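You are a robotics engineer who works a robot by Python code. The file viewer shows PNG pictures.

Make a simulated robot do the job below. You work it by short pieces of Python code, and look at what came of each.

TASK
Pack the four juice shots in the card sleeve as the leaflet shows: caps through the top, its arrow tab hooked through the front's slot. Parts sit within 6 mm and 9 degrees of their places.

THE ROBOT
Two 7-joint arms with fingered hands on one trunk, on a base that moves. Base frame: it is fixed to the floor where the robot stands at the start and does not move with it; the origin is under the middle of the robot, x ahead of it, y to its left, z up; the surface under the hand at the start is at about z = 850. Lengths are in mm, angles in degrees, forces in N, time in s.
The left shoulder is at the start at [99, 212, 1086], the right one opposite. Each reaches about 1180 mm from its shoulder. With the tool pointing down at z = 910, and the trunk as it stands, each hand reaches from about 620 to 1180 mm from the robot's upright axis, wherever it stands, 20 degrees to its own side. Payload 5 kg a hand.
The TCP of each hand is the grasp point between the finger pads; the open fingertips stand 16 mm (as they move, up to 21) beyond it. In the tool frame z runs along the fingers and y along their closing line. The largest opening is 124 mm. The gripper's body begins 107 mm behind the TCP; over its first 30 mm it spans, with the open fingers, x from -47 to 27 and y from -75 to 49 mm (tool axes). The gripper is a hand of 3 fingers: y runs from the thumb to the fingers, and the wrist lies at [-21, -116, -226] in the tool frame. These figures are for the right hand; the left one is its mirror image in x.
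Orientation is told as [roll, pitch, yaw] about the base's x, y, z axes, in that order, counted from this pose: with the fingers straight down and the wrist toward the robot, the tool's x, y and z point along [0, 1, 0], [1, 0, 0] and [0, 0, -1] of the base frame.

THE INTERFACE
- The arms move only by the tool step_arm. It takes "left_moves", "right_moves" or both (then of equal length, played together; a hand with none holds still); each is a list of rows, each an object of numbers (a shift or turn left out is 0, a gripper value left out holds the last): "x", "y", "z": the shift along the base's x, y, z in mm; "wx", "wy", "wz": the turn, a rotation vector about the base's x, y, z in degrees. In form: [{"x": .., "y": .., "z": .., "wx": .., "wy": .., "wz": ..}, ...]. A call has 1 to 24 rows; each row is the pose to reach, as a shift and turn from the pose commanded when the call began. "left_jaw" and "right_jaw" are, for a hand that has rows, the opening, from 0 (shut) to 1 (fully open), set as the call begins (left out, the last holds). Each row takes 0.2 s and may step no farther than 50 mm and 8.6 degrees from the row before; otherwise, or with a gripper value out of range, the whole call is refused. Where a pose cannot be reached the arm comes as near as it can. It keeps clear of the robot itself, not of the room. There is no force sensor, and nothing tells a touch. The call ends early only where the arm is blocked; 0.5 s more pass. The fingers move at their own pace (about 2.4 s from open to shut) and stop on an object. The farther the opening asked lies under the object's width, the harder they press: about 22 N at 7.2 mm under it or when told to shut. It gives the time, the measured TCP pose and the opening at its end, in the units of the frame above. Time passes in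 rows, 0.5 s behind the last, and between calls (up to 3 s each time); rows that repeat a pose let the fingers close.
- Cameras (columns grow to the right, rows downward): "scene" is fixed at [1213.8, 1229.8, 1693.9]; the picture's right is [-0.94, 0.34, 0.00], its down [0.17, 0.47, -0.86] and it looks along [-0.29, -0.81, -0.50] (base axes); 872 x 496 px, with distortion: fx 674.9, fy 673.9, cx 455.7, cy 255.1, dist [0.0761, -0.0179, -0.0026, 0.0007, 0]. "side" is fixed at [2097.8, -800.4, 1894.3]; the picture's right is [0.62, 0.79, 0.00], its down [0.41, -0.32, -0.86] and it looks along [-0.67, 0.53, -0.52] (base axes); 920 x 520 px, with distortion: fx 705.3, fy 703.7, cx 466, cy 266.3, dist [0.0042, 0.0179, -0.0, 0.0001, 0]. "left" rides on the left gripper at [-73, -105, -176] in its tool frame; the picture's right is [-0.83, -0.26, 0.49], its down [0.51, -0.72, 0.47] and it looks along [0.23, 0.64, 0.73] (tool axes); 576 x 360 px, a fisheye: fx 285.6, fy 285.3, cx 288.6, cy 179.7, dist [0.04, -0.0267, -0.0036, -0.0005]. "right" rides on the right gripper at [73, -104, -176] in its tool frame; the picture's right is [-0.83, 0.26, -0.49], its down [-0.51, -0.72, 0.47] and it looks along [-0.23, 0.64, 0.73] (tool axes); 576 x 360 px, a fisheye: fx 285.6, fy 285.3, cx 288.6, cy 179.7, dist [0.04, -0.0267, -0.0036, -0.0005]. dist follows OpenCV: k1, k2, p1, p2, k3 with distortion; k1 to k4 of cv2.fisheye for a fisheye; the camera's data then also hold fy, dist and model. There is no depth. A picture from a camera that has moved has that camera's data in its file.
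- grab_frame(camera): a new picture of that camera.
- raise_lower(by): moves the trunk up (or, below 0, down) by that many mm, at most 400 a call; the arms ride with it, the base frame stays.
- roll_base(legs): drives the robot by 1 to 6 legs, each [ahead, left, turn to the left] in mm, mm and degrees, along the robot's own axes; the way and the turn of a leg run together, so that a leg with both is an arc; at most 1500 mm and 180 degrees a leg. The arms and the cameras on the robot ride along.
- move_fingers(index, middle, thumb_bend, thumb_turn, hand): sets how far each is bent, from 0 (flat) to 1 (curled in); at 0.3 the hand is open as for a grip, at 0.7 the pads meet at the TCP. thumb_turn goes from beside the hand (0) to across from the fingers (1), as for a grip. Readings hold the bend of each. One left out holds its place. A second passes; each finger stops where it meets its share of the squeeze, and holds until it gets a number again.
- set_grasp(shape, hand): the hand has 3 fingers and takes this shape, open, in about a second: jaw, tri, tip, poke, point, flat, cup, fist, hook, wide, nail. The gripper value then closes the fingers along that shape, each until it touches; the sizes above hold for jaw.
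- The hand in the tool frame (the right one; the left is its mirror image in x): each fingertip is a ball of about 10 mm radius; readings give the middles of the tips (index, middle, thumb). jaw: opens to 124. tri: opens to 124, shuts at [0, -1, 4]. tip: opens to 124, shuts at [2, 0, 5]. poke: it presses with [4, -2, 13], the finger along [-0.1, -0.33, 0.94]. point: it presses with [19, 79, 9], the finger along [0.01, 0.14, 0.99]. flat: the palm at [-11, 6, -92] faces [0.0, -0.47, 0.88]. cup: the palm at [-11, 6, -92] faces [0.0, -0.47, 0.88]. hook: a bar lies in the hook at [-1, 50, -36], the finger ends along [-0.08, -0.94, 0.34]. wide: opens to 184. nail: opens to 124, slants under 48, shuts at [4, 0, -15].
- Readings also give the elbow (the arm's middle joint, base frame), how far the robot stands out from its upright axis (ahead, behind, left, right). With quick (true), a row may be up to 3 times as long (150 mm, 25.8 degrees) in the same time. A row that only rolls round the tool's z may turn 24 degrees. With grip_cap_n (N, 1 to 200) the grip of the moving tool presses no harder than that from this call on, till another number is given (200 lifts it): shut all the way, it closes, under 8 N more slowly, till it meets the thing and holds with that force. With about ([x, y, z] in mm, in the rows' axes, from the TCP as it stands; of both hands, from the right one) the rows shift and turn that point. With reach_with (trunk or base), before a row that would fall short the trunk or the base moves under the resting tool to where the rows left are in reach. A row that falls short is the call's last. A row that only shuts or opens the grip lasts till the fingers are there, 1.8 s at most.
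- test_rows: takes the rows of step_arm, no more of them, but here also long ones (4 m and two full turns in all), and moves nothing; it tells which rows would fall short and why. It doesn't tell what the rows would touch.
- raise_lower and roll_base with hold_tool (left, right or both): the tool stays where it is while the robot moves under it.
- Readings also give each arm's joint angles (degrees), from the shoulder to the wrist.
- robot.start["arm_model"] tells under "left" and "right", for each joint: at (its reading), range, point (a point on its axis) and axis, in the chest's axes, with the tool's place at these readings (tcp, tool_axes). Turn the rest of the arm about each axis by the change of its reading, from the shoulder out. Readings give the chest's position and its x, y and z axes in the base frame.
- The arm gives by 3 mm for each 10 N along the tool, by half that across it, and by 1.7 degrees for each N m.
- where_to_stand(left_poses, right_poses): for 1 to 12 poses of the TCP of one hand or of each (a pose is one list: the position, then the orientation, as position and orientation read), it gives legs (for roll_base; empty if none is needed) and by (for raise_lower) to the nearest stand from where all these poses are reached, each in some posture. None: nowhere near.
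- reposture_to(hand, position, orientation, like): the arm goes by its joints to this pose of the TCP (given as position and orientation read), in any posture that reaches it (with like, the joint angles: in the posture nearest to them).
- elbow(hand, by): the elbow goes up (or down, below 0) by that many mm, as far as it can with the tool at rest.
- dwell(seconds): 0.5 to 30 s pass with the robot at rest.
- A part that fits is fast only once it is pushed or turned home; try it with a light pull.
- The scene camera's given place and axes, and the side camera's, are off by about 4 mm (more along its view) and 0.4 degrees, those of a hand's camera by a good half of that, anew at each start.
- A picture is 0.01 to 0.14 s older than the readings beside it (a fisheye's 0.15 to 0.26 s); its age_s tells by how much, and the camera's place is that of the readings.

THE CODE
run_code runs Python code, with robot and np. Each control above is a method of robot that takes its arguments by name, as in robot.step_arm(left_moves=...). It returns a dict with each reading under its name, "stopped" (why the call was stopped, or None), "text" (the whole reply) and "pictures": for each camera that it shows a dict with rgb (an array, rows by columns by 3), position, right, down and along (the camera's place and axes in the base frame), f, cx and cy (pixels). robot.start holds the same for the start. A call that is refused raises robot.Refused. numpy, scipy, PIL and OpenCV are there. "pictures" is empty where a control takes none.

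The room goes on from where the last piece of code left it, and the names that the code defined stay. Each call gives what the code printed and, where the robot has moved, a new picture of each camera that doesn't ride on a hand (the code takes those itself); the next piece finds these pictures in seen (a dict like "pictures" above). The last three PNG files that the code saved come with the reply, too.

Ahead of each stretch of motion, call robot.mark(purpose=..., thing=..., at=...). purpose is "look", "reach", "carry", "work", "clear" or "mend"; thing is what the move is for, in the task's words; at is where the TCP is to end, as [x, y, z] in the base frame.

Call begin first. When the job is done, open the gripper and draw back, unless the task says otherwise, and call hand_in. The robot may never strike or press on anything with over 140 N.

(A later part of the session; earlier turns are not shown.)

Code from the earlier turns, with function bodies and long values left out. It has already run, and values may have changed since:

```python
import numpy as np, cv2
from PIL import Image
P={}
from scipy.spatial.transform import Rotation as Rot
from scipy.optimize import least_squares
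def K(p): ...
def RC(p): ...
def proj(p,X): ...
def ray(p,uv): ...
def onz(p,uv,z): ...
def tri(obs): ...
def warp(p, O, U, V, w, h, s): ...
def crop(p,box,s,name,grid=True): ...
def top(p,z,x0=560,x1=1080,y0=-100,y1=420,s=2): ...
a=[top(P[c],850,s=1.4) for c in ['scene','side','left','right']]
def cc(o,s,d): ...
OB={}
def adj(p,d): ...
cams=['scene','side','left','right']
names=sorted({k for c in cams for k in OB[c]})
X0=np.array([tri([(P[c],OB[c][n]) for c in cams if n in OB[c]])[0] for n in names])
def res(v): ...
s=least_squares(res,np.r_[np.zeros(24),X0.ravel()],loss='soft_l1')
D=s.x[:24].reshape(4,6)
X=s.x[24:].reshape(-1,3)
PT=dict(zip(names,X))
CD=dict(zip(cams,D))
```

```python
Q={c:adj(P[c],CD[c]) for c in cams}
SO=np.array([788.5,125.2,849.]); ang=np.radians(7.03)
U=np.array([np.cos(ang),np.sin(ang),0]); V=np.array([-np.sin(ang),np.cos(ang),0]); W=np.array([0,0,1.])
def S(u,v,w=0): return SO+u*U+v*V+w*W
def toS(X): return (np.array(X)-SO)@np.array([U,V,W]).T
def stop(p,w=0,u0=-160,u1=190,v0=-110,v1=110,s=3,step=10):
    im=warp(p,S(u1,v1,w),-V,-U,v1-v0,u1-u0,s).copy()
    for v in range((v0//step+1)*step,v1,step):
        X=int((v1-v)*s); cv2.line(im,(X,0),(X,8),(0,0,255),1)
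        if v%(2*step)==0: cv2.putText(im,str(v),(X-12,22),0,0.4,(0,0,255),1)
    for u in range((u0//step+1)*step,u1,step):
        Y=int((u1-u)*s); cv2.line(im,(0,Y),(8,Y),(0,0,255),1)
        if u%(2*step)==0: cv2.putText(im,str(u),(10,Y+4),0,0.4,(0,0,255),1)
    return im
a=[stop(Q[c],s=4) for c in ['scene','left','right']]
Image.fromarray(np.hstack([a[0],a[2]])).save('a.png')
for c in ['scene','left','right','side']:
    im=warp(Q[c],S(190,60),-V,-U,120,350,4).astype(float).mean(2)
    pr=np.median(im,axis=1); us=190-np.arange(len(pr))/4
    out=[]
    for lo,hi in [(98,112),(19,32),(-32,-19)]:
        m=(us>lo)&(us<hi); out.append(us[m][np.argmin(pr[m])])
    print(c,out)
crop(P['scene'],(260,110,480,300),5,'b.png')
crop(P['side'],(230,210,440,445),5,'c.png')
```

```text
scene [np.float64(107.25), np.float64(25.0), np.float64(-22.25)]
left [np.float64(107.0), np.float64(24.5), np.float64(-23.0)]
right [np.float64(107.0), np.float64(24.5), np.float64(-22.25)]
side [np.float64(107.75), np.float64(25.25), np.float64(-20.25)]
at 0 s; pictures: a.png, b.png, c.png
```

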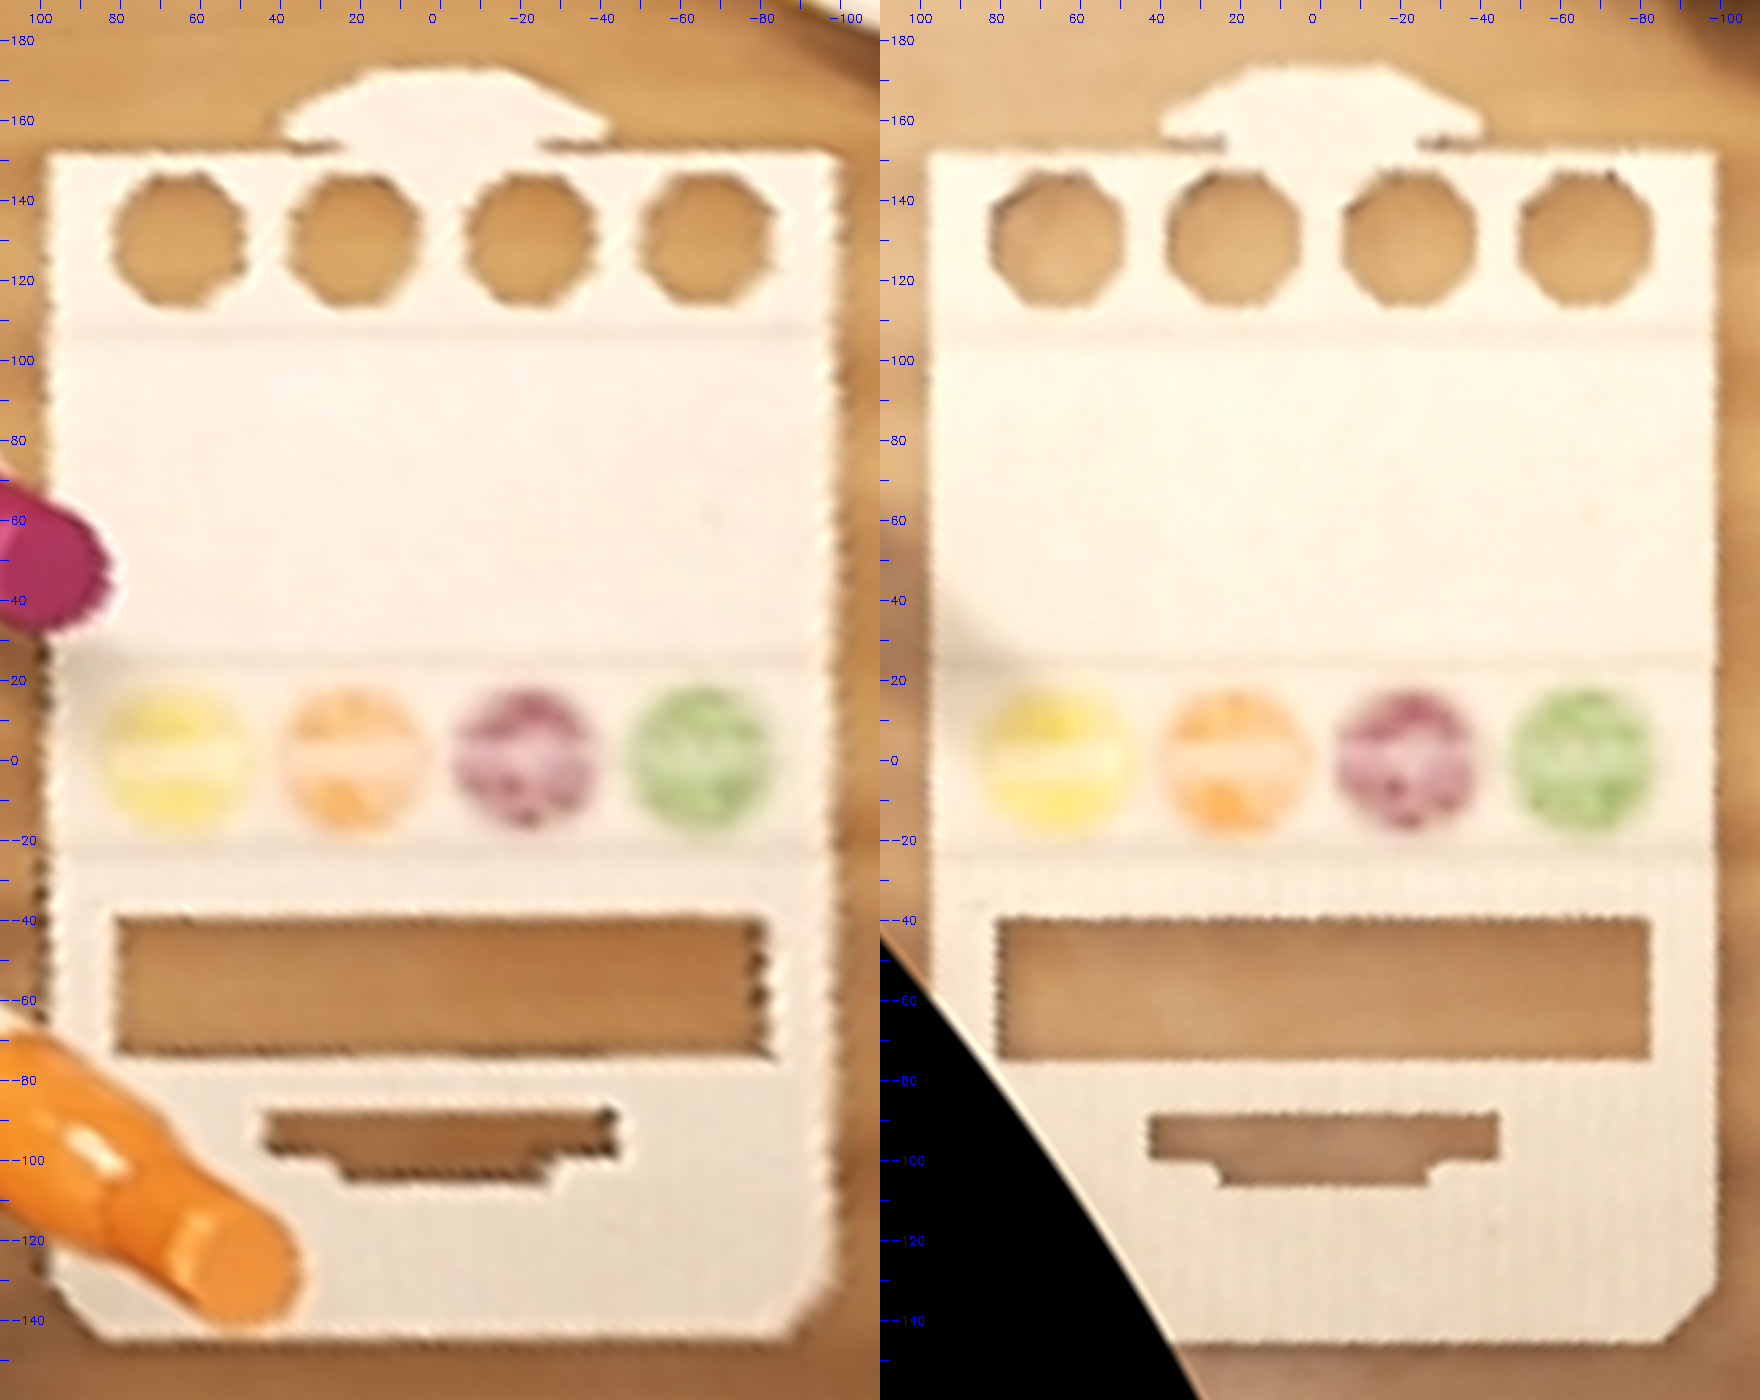

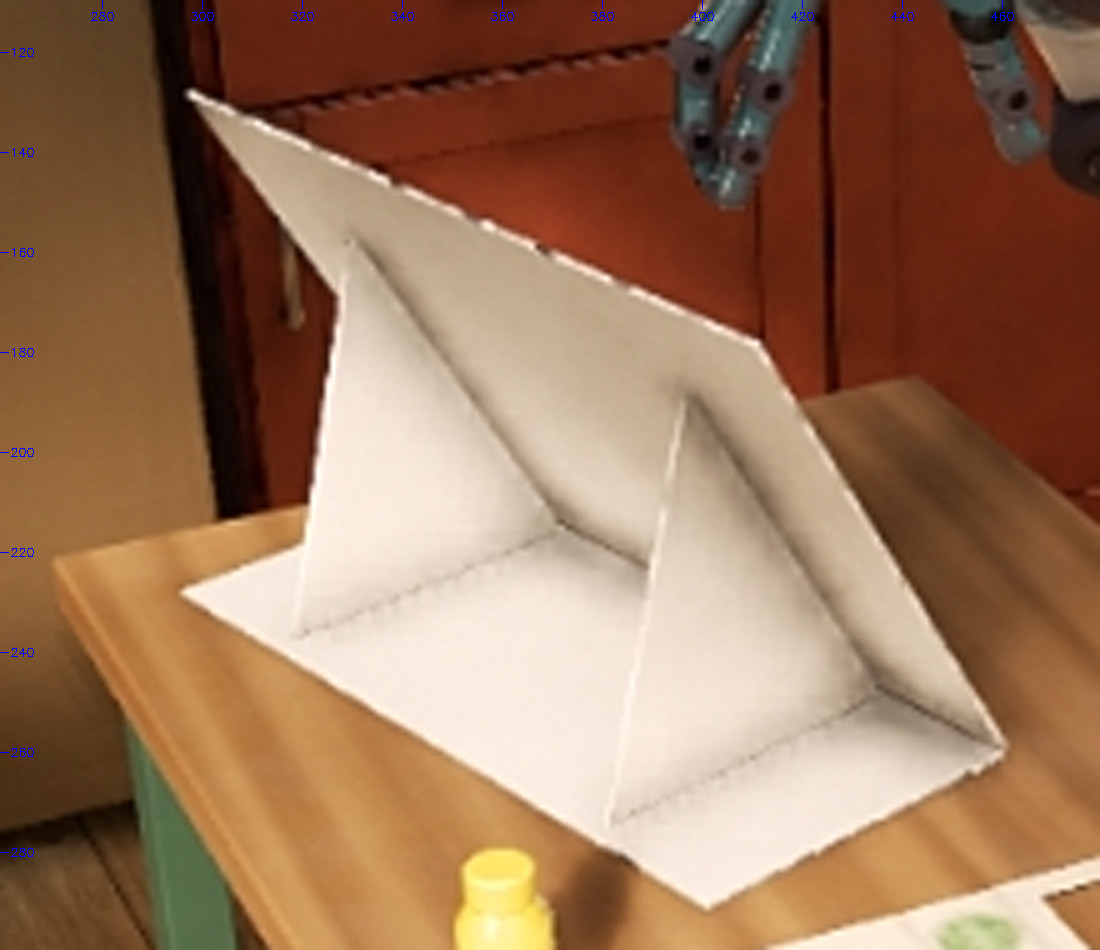

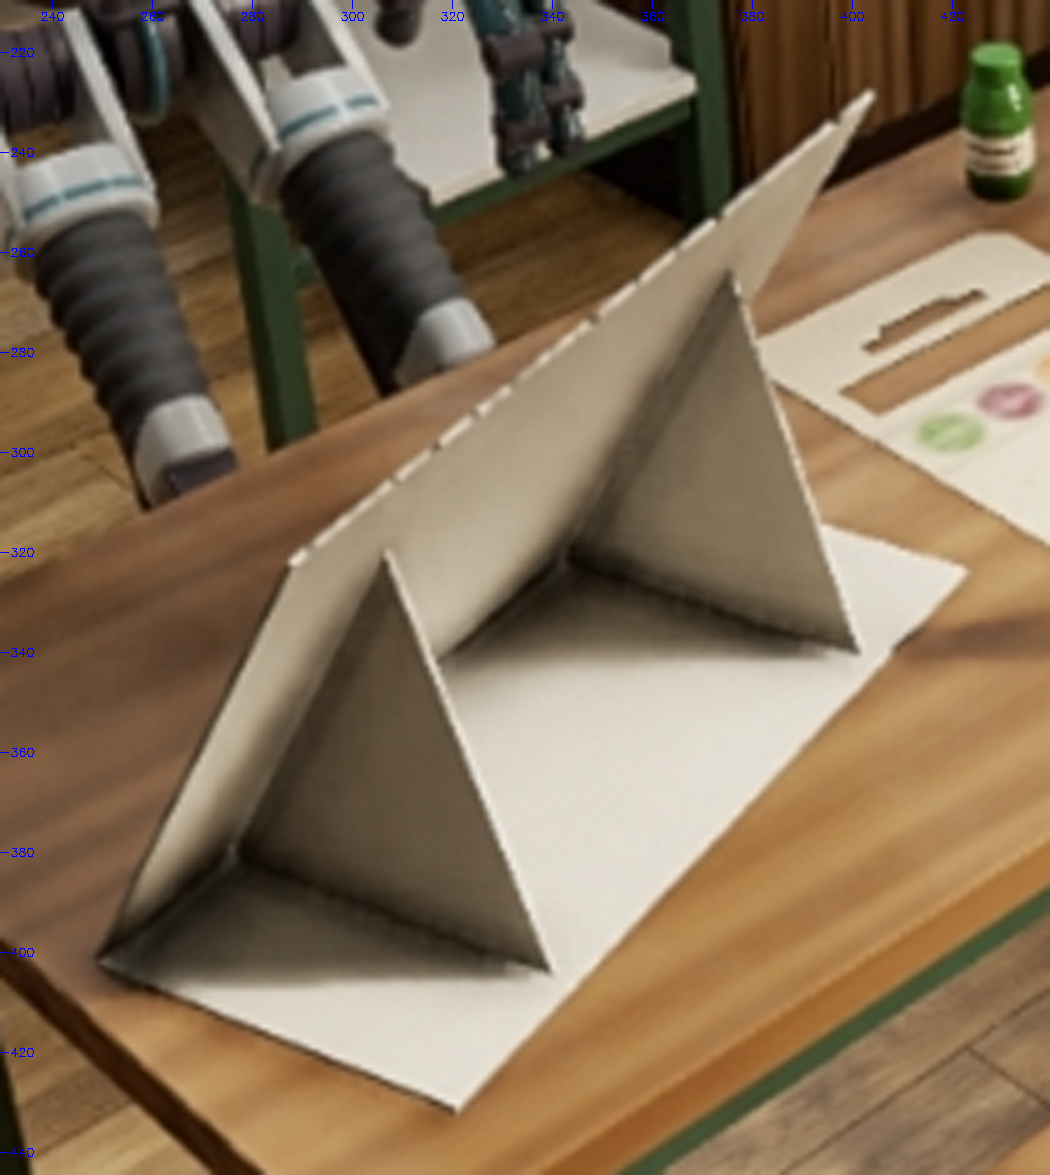

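```python
a=cc((260,110),5,dict(tl=(762,343),tr=(189,93),bl=(1005,748),br2=(181,593),tfr=(53,560),tnr=(915,378)))
b=cc((230,210),5,dict(tl=(873,91),tr=(292,562),br=(97,962),br2=(458,1111)))
rr=cc((130,70),5,dict(tl=(249,42),bl=(66,1067)))
LF={}
LF['tl']=tri([(Q['scene'],a['tl']),(Q['side'],b['tl']),(Q['right'],rr['tl'])]); LF['tr']=tri([(Q['scene'],a['tr']),(Q['side'],b['tr'])])
LF['bl']=tri([(Q['scene'],a['bl']),(Q['right'],rr['bl'])]); LF['br2']=tri([(Q['scene'],a['br2']),(Q['side'],b['br2'])])
print(LF); print(onz(Q['side'],b['br'],849))
print('table',onz(Q['scene'],[a['tfr'],a['tnr'],(407,443),(647,353)],848))
print('table',onz(Q['side'],[(447,223.5),(580,287),(306,462),(180,352)],848))
R0=np.array([[0,1,0],[1,0,0],[0,0,-1.]]).T
def Rtool(o): return Rot.from_euler('xyz',o,degrees=True).as_matrix()@R0
def ori(R): return Rot.from_matrix(R@R0.T).as_euler('xyz',degrees=True)
CT={}
for h in ['left','right']:
    R=Rtool(robot.start[h+'_orientation']); p=P[h]
    CT[h]=((p['position']-robot.start[h+'_position'])@R, RC(p)@R); print(CT[h])
def camat(h,pos,R):
    q=dict(P[h]); q['position']=np.array(pos)+R@CT[h][0]; q['right'],q['down'],q['along']=CT[h][1]@R.T; return q
L4=np.array([LF['tl'][0],LF['tr'][0],onz(Q['side'],b['br'],849)[0],LF['bl'][0]])
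for pos,o in [([762,-176,1130],[0,0,0]),([640,-250,1100],[0,0,-30]),([620,-230,1100],[0,0,-40]),([620,-330,1100],[0,0,-20]),([560,-260,1080],[0,0,-35])]:
    print(pos,o,proj(camat('right',pos,Rtool(o)),L4).round().tolist())
```

```text
{'tl': (array([ 864.89,  -21.21, 1112.23]), [array([-0.7,  0.1]), array([-0.2, -0.4]), array([-1. ,  0.6])]), 'tr': (array([1042.8 , -401.34, 1111.8 ]), [array([ 0., -0.]), array([0.1, 0. ])]), 'bl': (array([730.07, -85.69, 851.06]), [array([ 0.3, -0. ]), array([ 0.4, -0.4])]), 'br2': (array([1082.03, -384.26,  848.79]), [array([-0.,  0.]), array([ 0.1, -0.1])])}
[[ 906.45 -464.4   849.  ]]
table [[1140.27 -446.08  848.  ]
 [ 632.31 -511.21  848.  ]
 [1018.06  439.    848.  ]
 [ 508.48  370.34  848.  ]]
table [[ 511.08  363.17  848.  ]
 [1027.02  427.63  848.  ]
 [1136.63 -446.42  848.  ]
 [ 641.01 -521.66  848.  ]]
(array([ -71.9, -103.9, -175.8]), array([[-0.83, -0.26,  0.49],
       [ 0.51, -0.72,  0.47],
       [ 0.23,  0.64,  0.73]]))
(array([  73.69, -104.98, -176.29]), array([[-0.83,  0.26, -0.49],
       [-0.51, -0.72,  0.47],
       [-0.23,  0.64,  0.73]]))
[762, -176, 1130] [0, 0, 0] [[177.0, 78.0], [433.0, 159.0], [354.0, 281.0], [142.0, 282.0]]
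[640, -250, 1100] [0, 0, -30] [[59.0, 3.0], [321.0, 12.0], [293.0, 155.0], [96.0, 228.0]]
[620, -230, 1100] [0, 0, -40] [[36.0, 13.0], [290.0, -9.0], [275.0, 132.0], [98.0, 233.0]]
[620, -330, 1100] [0, 0, -20] [[58.0, -24.0], [318.0, 10.0], [281.0, 156.0], [65.0, 188.0]]
[560, -260, 1080] [0, 0, -35] [[54.0, -35.0], [292.0, -26.0], [273.0, 112.0], [83.0, 182.0]]
at 0 s; pictures: none, as the robot has not moved
```

```python
mask=np.zeros((360,576),np.uint8)
cv2.fillPoly(mask,[np.array([(288,165),(345,115),(370,98),(400,103),(576,165),(576,360),(240,360),(243,325),(295,255),(308,215),(318,195)])],1)
yy,xx=np.mgrid[:360,:576]; mask[np.hypot(xx-288,yy-180)>300]=1
g=np.array([(1-a)*(1-b)*L4[0]+a*(1-b)*L4[1]+a*b*L4[2]+(1-a)*b*L4[3] for a in np.linspace(0,1,9) for b in np.linspace(0,1,6)])
outl=[]
for x in range(600,780,20):
  for y in range(-260,-60,20):
    for z in (1090,1130,1170):
      for yaw in (-15,-20,-25,-30,-35,-40):
        for pit in (-10,0,10):
          q=camat('right',[x,y,z],Rtool([0,pit,yaw])); uv=proj(q,g)
          if (uv<2).any() or (uv[:,0]>574).any() or (uv[:,1]>358).any(): continue
          if mask[uv[:,1].astype(int),uv[:,0].astype(int)].sum()>0: continue
          ar=cv2.contourArea(proj(q,L4).astype(np.float32))
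          outl.append((round(ar),x,y,z,pit,yaw))
outl.sort(reverse=True); print(outl[:15]); print([o for o in outl if o[2]>-180][:10])
```

```text
[(52894, 760, -220, 1090, -10, -40), (51545, 720, -240, 1090, -10, -35), (51112, 740, -220, 1090, -10, -40), (50634, 700, -260, 1090, -10, -30), (49176, 720, -220, 1090, -10, -40), (49170, 700, -240, 1090, -10, -35), (48619, 720, -220, 1090, -10, -35), (48377, 700, -240, 1090, -10, -30), (48093, 740, -260, 1130, -10, -30), (48038, 680, -260, 1090, -10, -30), (47978, 700, -220, 1090, 0, -40), (47563, 760, -240, 1130, -10, -35), (47433, 740, -200, 1090, -10, -40), (47157, 700, -220, 1090, -10, -40), (47090, 680, -260, 1090, -10, -25)]
[(36892, 660, -160, 1090, 0, -40), (36246, 680, -160, 1090, -10, -40), (34970, 660, -160, 1090, -10, -40), (33874, 720, -160, 1130, -10, -40), (33664, 640, -160, 1090, -10, -40), (33157, 700, -160, 1130, -10, -40), (32454, 660, -160, 1130, 0, -40), (32350, 620, -160, 1090, -10, -40), (32325, 680, -160, 1130, -10, -40), (32202, 680, -160, 1130, -10, -35)]
at 0 s; pictures: none, as the robot has not moved
```

```python
from scipy.spatial.transform import Slerp
CMD={h:[np.array(robot.start[h+'_position'],float),Rtool([0,0,0])] for h in ['left','right']}
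LAST=dict(robot.start)
def rows_of(h,poses):
    p0,Rc=CMD[h]; out=[]
    for p,R in poses:
        w=Rot.from_matrix(R@Rc.T).as_rotvec(degrees=True); d=np.array(p)-p0
        out.append(dict(x=float(d[0]),y=float(d[1]),z=float(d[2]),wx=float(w[0]),wy=float(w[1]),wz=float(w[2])))
    return out
def path(h,wps,vmax=40,wmax=7,n=None,blend=0,start=None):
    # poses along waypoints, eased at both ends; corners rounded by blend
    st=start or CMD[h]
    ps=[np.array(st[0],float)]+[np.array(w[0],float) for w in wps]; Rs=[st[1]]+[w[1] for w in wps]
    seg=[max(np.linalg.norm(ps[i+1]-ps[i])/vmax,np.degrees(Rot.from_matrix(Rs[i+1]@Rs[i].T).magnitude())/wmax,1e-6) for i in range(len(wps))]
    T=np.r_[0,np.cumsum(seg)]; sl=Slerp(T,Rot.from_matrix(np.array(Rs))); ps=np.array(ps)
    if n is None: n=max(1,int(np.ceil(T[-1]+ (1 if T[-1]>2 else 0))))
    wt=np.ones(n)
    if n>3: wt[0]=wt[-1]=0.5
    t=np.minimum(np.cumsum(wt)/wt.sum()*T[-1],T[-1])
    f=lambda tt: np.array([np.interp(tt,T,ps[:,k]) for k in range(3)]).T
    out=[]
    for ti in t:
        b=min(blend,ti,T[-1]-ti); p=f(np.linspace(ti-b,ti+b,9)).mean(0)
        out.append((p,sl(ti).as_matrix()))
    return out
def show(r,hs=('left','right')):
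    print('t',r['time_s'],'stopped',r['stopped'])
    for h in hs:
        print(' ',h,r[h+'_position'],r[h+'_orientation'],'gap',r[h+'_finger_gap'],'err',np.round(np.array(r[h+'_position'])-CMD[h][0],1),'j',r[h+'_joint angles'],'tips',r[h+'_fingertips'])
def play(left=None,right=None,quiet=False,**kw):
    global LAST
    a={}
    if left and right:
        n=max(len(left),len(right)); left=left+[left[-1]]*(n-len(left)); right=right+[right[-1]]*(n-len(right))
    if left: a['left_moves']=rows_of('left',left)
    if right: a['right_moves']=rows_of('right',right)
    r=robot.step_arm(**a,**kw); LAST=r
    for h,ps in (('left',left),('right',right)):
        if ps: CMD[h]=[np.array(ps[-1][0],float),ps[-1][1]]
    if not quiet or r['stopped']: show(r,[h for h,ps in (('left',left),('right',right)) if ps])
    if r['stopped']: print(r['text']); raise RuntimeError('stopped')
    return r
def test(left=None,right=None):
    a={}
    if left: a['left_moves']=rows_of('left',left)
    if right: a['right_moves']=rows_of('right',right)
    return robot.test_rows(**a)['text']
def grab(c):
    p=robot.grab_frame(camera=c)['pictures'][c]; return adj(p,CD[c])
ps=path('right',[([700,-230,1100],Rtool([0,-5,-36]))])
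print(test(right=ps))
robot.mark(purpose='look',thing='the leaflet',at=[700,-230,1100])
r=play(right=ps)
print(r['text'])
pl=grab('right'); Image.fromarray(pl['rgb']).save('leaf_raw.png')
e1=(L4[1]-L4[0]); e2=(L4[3]-L4[0]); w_=np.linalg.norm(e1); h_=np.linalg.norm(e2)
Image.fromarray(warp(pl,L4[0]-e1/w_*5-e2/h_*5,e1/w_,e2/h_,w_+10,h_+10,4)).save('a.png')
```

```text
every row is in reach
right fingertips at the last pose, as now bent (base frame): [[763.0, -264.0, 1102.0], [749.0, -285.0, 1101.0], [642.0, -188.0, 1092.0]]
t 1.9 stopped None
  right [700.5, -230.4, 1098.3] [0.0, -5.2, -35.9] gap 123.7 err [ 0.5 -0.4 -1.7] j [139.2, 50.1, -74.7, 118.6, 65.5, -115.3, 91.5] tips [[8.4, 70.9, 4.9], [-15.9, 72.0, 5.3], [-0.3, -72.3, 2.0]]
time_s: 1.9
left_position: [614.3, 538.9, 1138.8]
left_orientation: [0.0, 0.0, 0.0]
left_finger_gap: 123.5
left_shape: jaw
left_bend: [0.3, 0.3, 0.3, 0.97]
left_fingertips: [[-9.2, 71.2, 4.3], [16.3, 71.6, 4.9], [0.0, -71.9, 1.9]]
left_joint angles: [90.4, 76.1, -8.7, 107.9, 79.9, -102.4, 19.9]
left_elbow: [216.5, 672.4, 1042.3]
right_position: [700.5, -230.4, 1098.3]
right_orientation: [0.0, -5.2, -35.9]
right_finger_gap: 123.7
right_shape: jaw
right_bend: [0.3, 0.3, 0.3, 0.97]
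right_fingertips: [[8.4, 70.9, 4.9], [-15.9, 72.0, 5.3], [-0.3, -72.3, 2.0]]
right_joint angles: [139.2, 50.1, -74.7, 118.6, 65.5, -115.3, 91.5]
right_elbow: [421.1, -557.3, 1166.9]
right joints allow a turn about the tool's z of: [60.0, -230.0]
trunk travel left (down, up): [-275.0, 288.0]
robot x, y, heading: [-0.0, 5.9, 0.3]
stands out: [779.0, 297.0, 759.0, 641.0]
chest position: [83.4, 0.1, 1096.0]
chest axes: [[0.806, 0.0, -0.5919], [0.0, 1.0, 0.0001], [0.5919, -0.0001, 0.806]]
at 2 s; pictures: scene, side, leaf_raw.png, a.png
```

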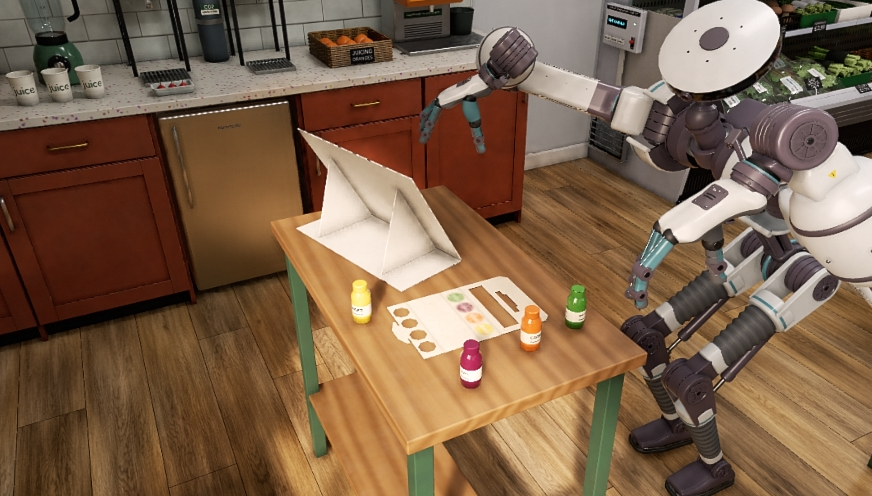

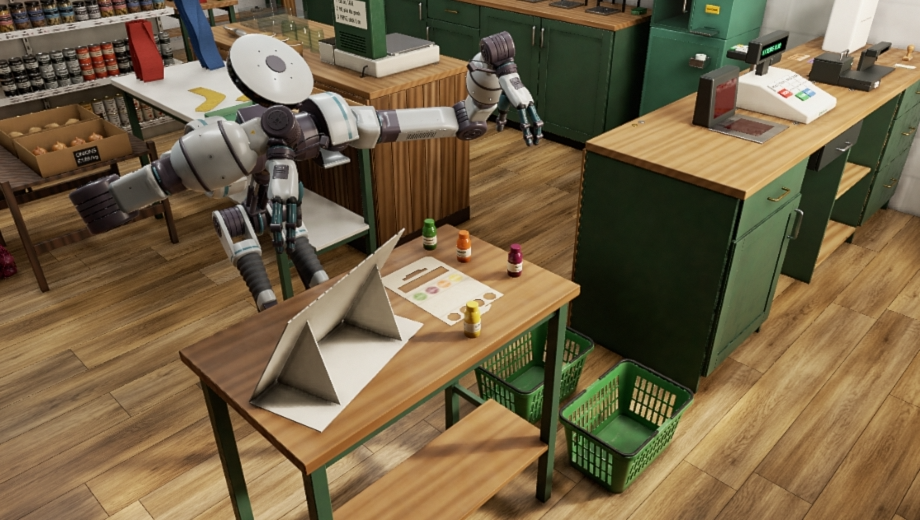

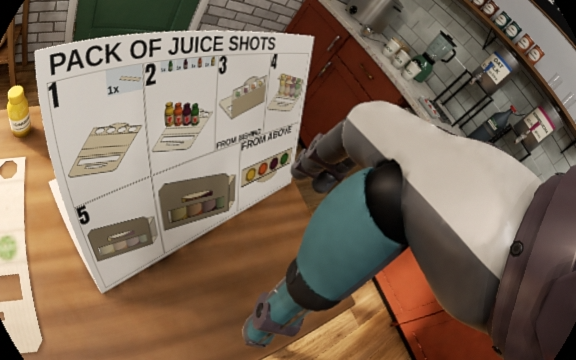

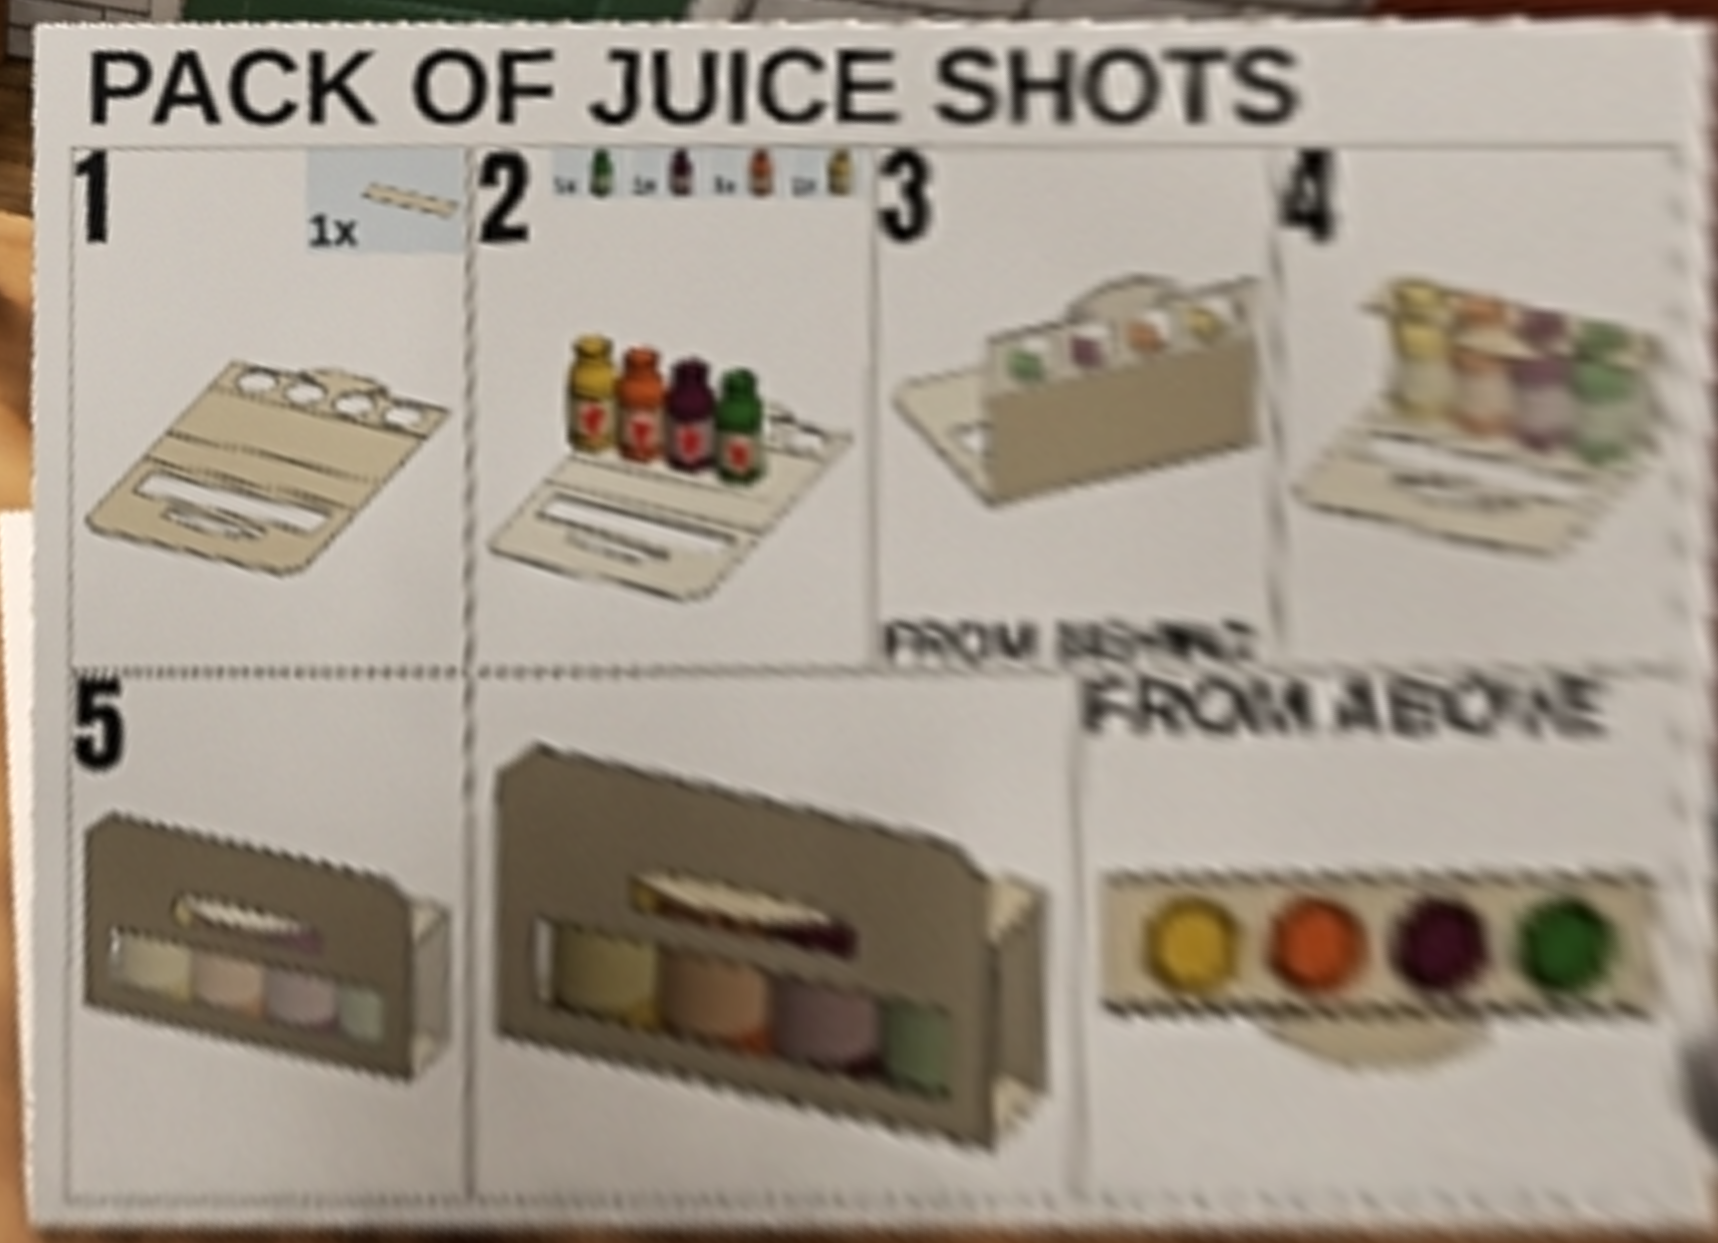

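```python
def vert(p,X,wd=70,z0=835,z1=955,s=7):
    d=np.array(X,float)-p['position']; d[2]=0; d/=np.linalg.norm(d); e=np.array([d[1],-d[0],0])
    im=warp(p,np.array([X[0],X[1],z1])-e*wd/2,e,[0,0,-1],wd,z1-z0,s).copy()
    for z in range(840,z1,10):
        Y=int((z1-z)*s); cv2.line(im,(0,Y),(8,Y),(0,0,255),1); cv2.putText(im,str(z),(10,Y+4),0,0.4,(0,0,255),1)
    for v in range(-30,31,10):
        X_=int((v+wd/2)*s); cv2.line(im,(X_,0),(X_,10),(0,0,255),1)
    return im
Image.fromarray(np.hstack([vert(Q['scene'],PT['Pu']),vert(Q['side'],PT['Pu']),vert(Q['left'],PT['O']),vert(pl,PT['Y'])])).save('a.png')
for nm,yaw in [('Y',-35),('Y',-20),('Pu',0),('O',0),('G',0),('G',-30),('cy',7),('cg',7),('cg',-30),('cp',7)]:
    p=PT[nm].copy(); p[2]=935
    print(nm,yaw,test(left=[(p+[0,0,120],Rtool([0,0,yaw])),(p,Rtool([0,0,yaw]))]).split('\n')[:-1])
for nm,yaw in [('G',30),('G',7),('cg',7),('cg',30)]:
    p=PT[nm].copy(); p[2]=935
    print('R',nm,yaw,test(right=[(p+[0,0,120],Rtool([0,0,yaw])),(p,Rtool([0,0,yaw]))]).split('\n')[:-1])
```

```text
Y -35 ['every row is in reach']
Y -20 ['every row is in reach']
Pu 0 ['every row is in reach']
O 0 ['every row is in reach']
G 0 ['every row is in reach']
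G -30 ['every row is in reach']
cy 7 ['every row is in reach']
cg 7 ['every row is in reach']
cg -30 ['every row is in reach']
cp 7 ['every row is in reach']
R G 30 ['every row is in reach']
R G 7 ['every row is in reach']
R cg 7 ['every row is in reach']
R cg 30 ['every row is in reach']
at 2 s; pictures: scene, side, a.png
```

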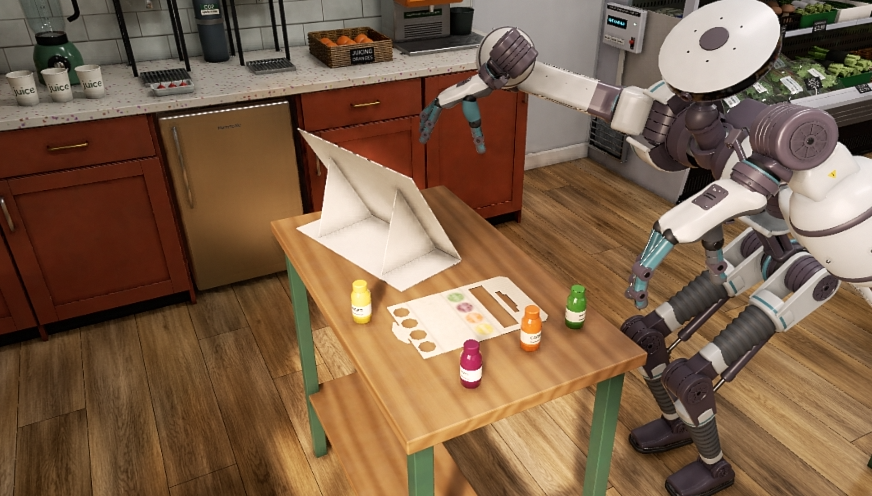

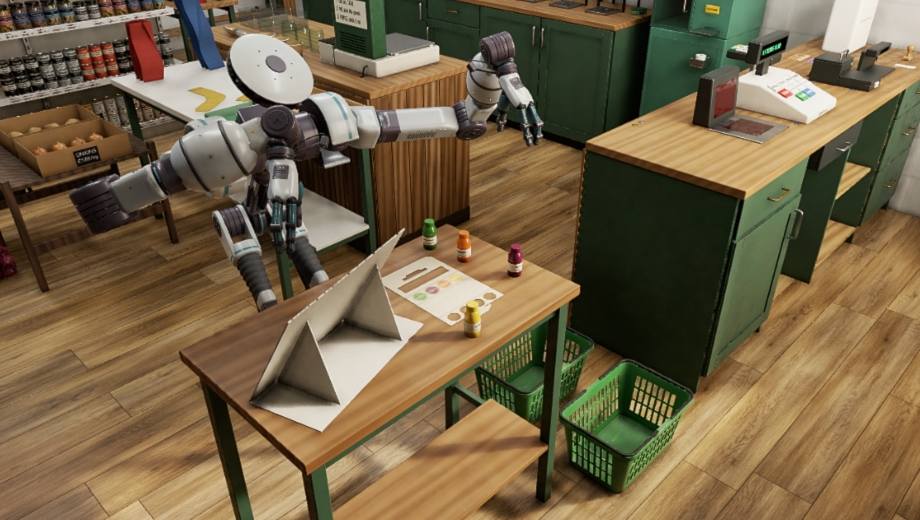

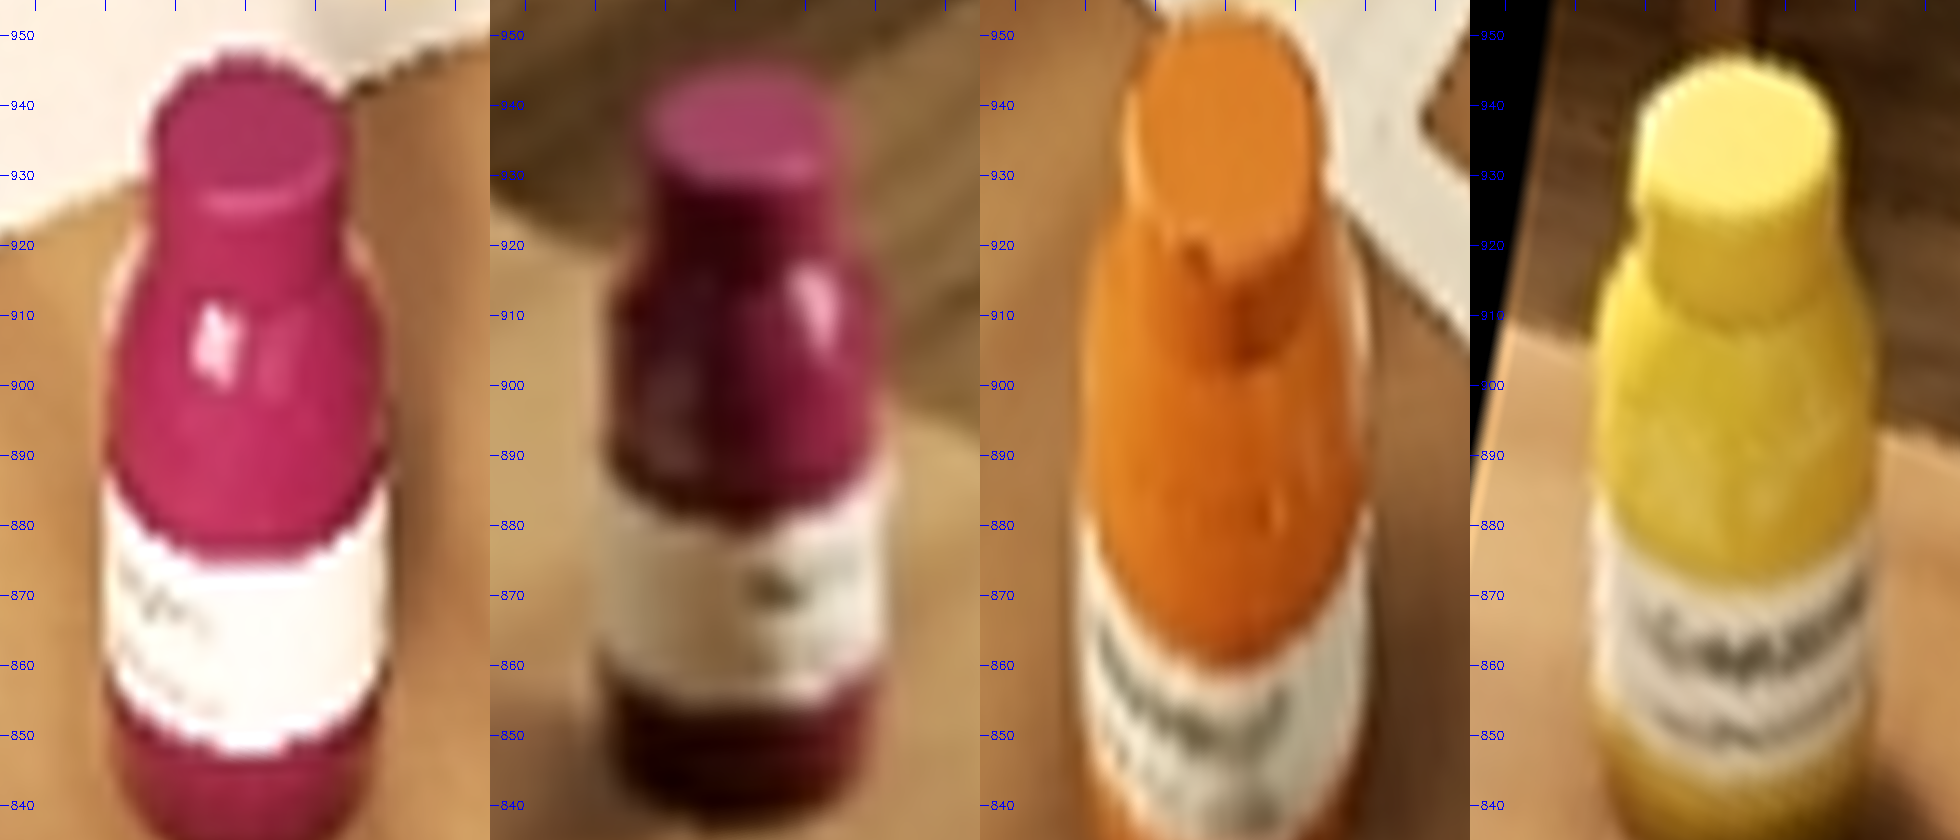

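```python
Ry=Rtool([0,0,-35])
def tcp_for(X,R,off): return np.array(X,float)-R@np.array(off,float)
pg=tcp_for([PT['Y'][0],PT['Y'][1],928],Ry,[3,0,7])
ps=path('left',[(pg+[-40,60,90],Ry),(pg+[0,0,45],Ry)],vmax=45,blend=1.5)
print(len(ps),test(left=ps))
robot.mark(purpose='reach',thing='yellow juice shot',at=pg.tolist())
r=play(left=ps,left_jaw=0.45)
pl=grab('left')
def overlay(p,pts,s=2,box=None,name='a.png',lines=()):
    box=box or (0,0,p['rgb'].shape[1],p['rgb'].shape[0])
    im=crop(p,box,s,None)
    f=lambda X:(proj(p,X)-box[:2]+.5)*s
    for q in (f(pts) if len(pts) else []): cv2.circle(im,(int(q[0]),int(q[1])),2,(255,0,0),-1)
    for L in lines: cv2.polylines(im,[(f(L)*16).astype(np.int32)],False,(0,255,255),1,cv2.LINE_AA,4)
    if name: Image.fromarray(im).save(name)
    return im
def circ(C,r,n=40):
    t=np.linspace(0,2*np.pi,n); return np.array(C)+np.c_[r*np.cos(t),r*np.sin(t),0*t]
def tips(h,r=None):
    r=r or LAST; return np.array(r[h+'_position'])+np.array(r[h+'_fingertips'])@Rtool(r[h+'_orientation']).T
overlay(pl,tips('left'),s=3,lines=[circ(PT['Y'],14),circ([*PT['Y'][:2],848],18)]);
```

```text
16 every row is in reach
left fingertips at the last pose, as now bent (base frame): [[1061.0, 17.0, 977.0], [1075.0, 38.0, 976.0], [949.0, 107.0, 979.0]]
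t 5.6 stopped None
  left [1006.3, 66.2, 981.5] [-0.1, 0.4, -35.0] gap 55.2 err [-0.6  1.3  1.5] j [114.5, 15.3, -42.6, 58.8, 57.0, -82.4, -5.5] tips [[-8.2, 36.8, 4.8], [15.0, 37.1, 5.1], [0.2, -38.9, 4.5]]
at 6 s; pictures: scene, side, a.png
```

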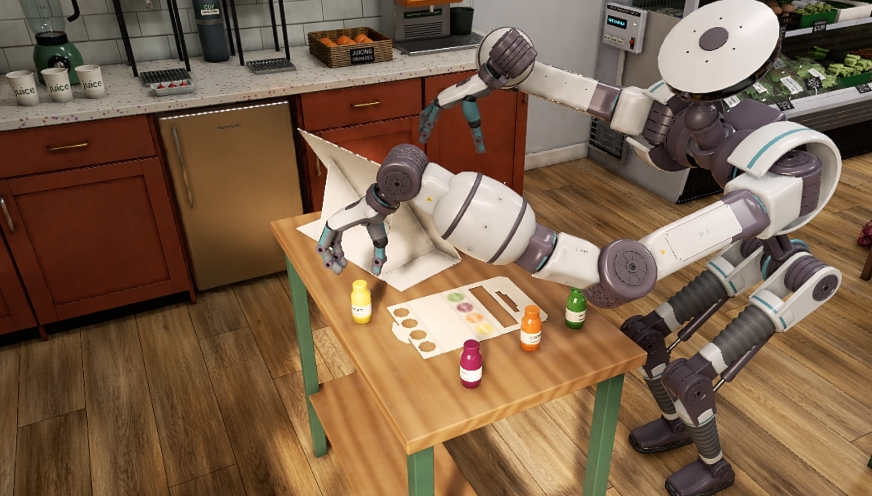

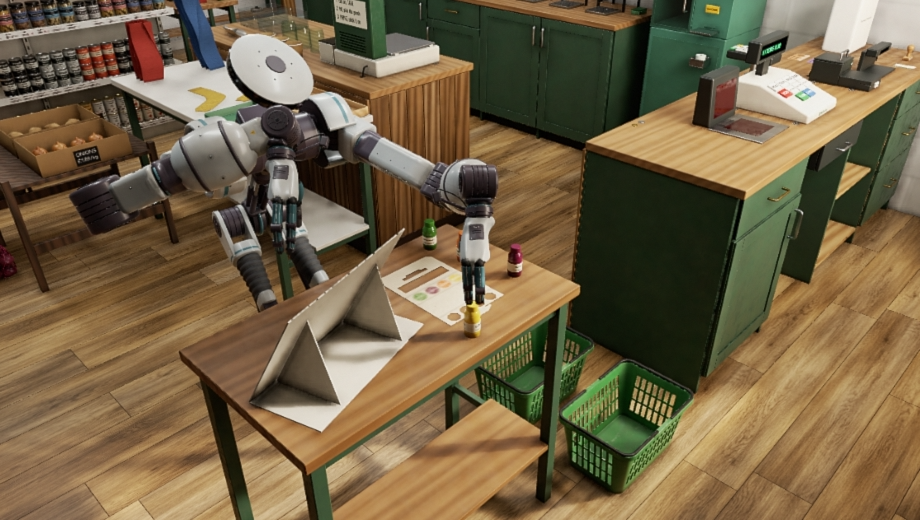

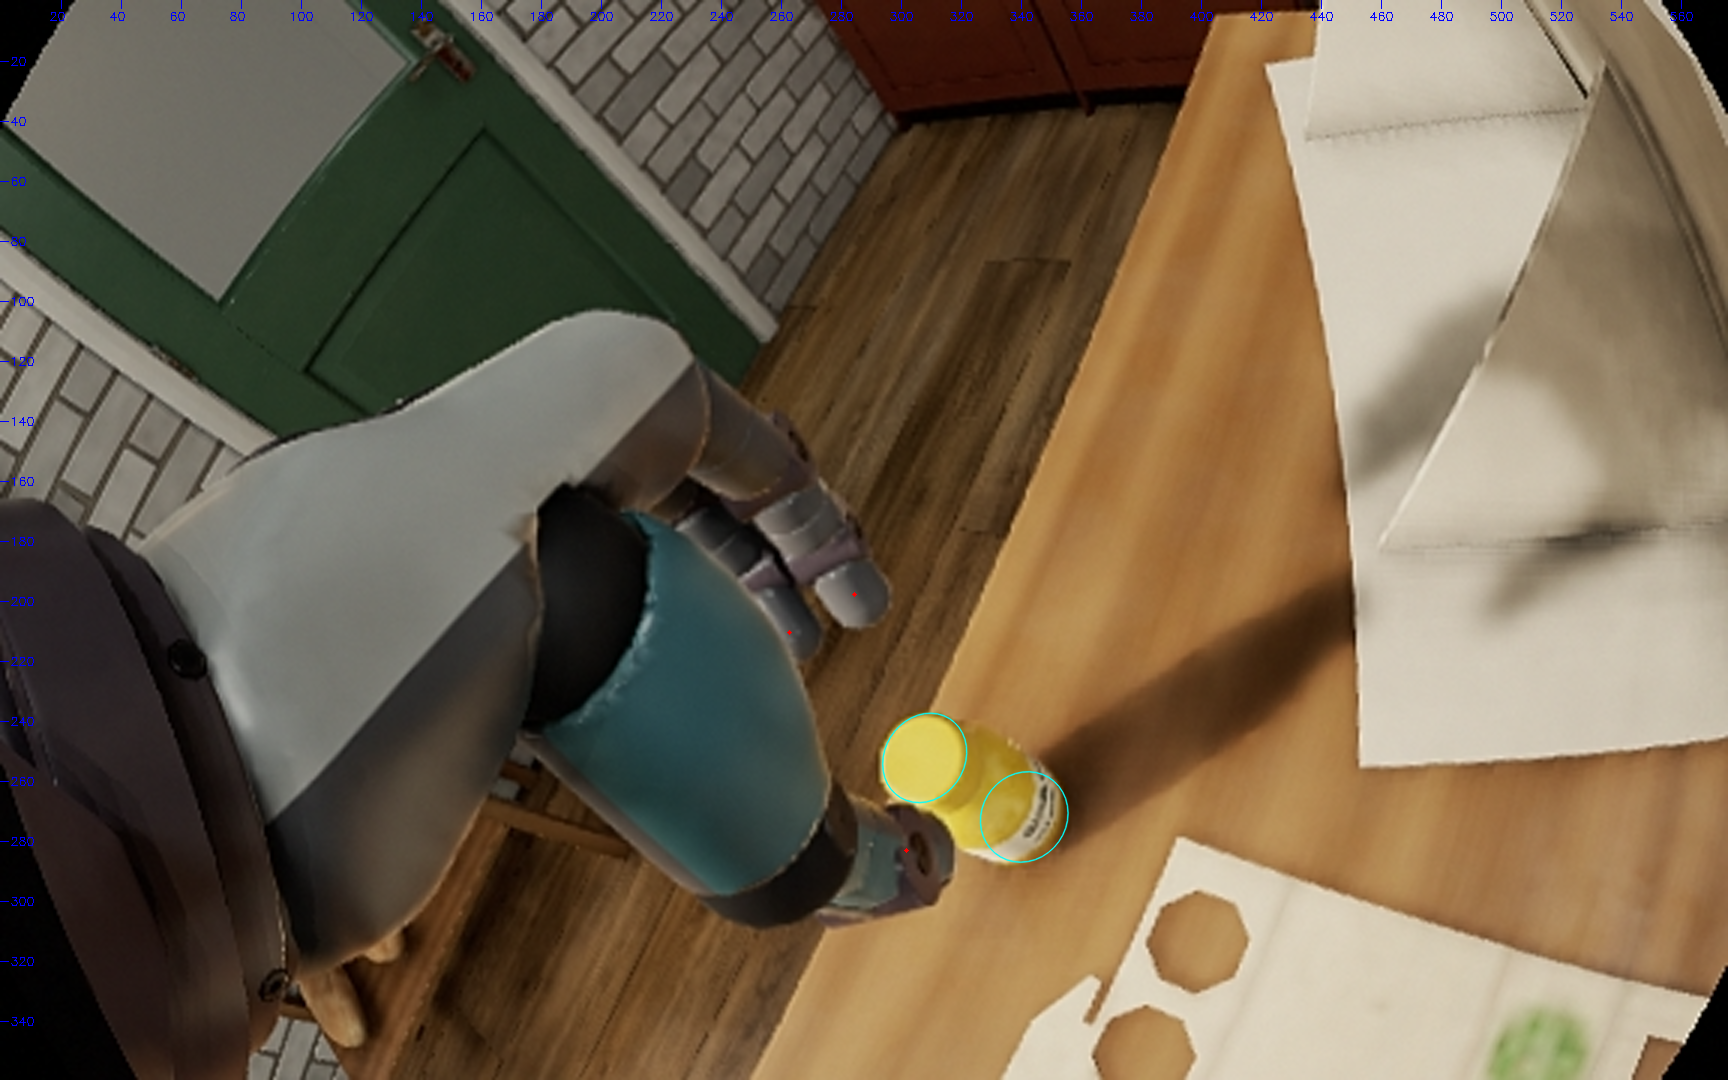

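```python
print(LAST['left_elbow'],LAST['chest position'])
pg=tcp_for([PT['Y'][0],PT['Y'][1],928],Ry,[3,-1,5])-np.array([-0.5,1.0,1.0])
r=play(left=path('left',[(pg,Ry)],n=4))
r=play(left=[(pg,Ry)],left_jaw=0.0,grip_cap_n=12)
print(r['left_elbow'])
pl=grab('left')
overlay(pl,tips('left'),s=6,box=(220,150,400,330),lines=[circ(PT['Y'],14),circ([*PT['Y'][:2],848],18)]);
```

```text
[561.5, 312.2, 1013.0] [83.1, 0.3, 1095.8]
t 6.8 stopped None
  left [1008.6, 63.8, 933.2] [0.1, 0.1, -35.0] gap 55.2 err [0.4 0.5 1.2] j [110.8, 15.6, -42.7, 60.0, 55.7, -79.6, -5.7] tips [[-8.2, 36.8, 4.8], [15.0, 37.1, 5.1], [0.2, -38.9, 4.5]]
t 8.8 stopped None
  left [1007.5, 65.0, 933.6] [0.1, 0.1, -35.0] gap 20.1 err [-0.7  1.7  1.6] j [110.8, 15.6, -42.7, 60.0, 55.7, -79.6, -5.7] tips [[-8.8, 19.1, 5.3], [15.9, 17.2, 5.6], [-0.5, -22.8, 3.3]]
[557.8, 316.7, 981.9]
at 9 s; pictures: scene, side, a.png
```

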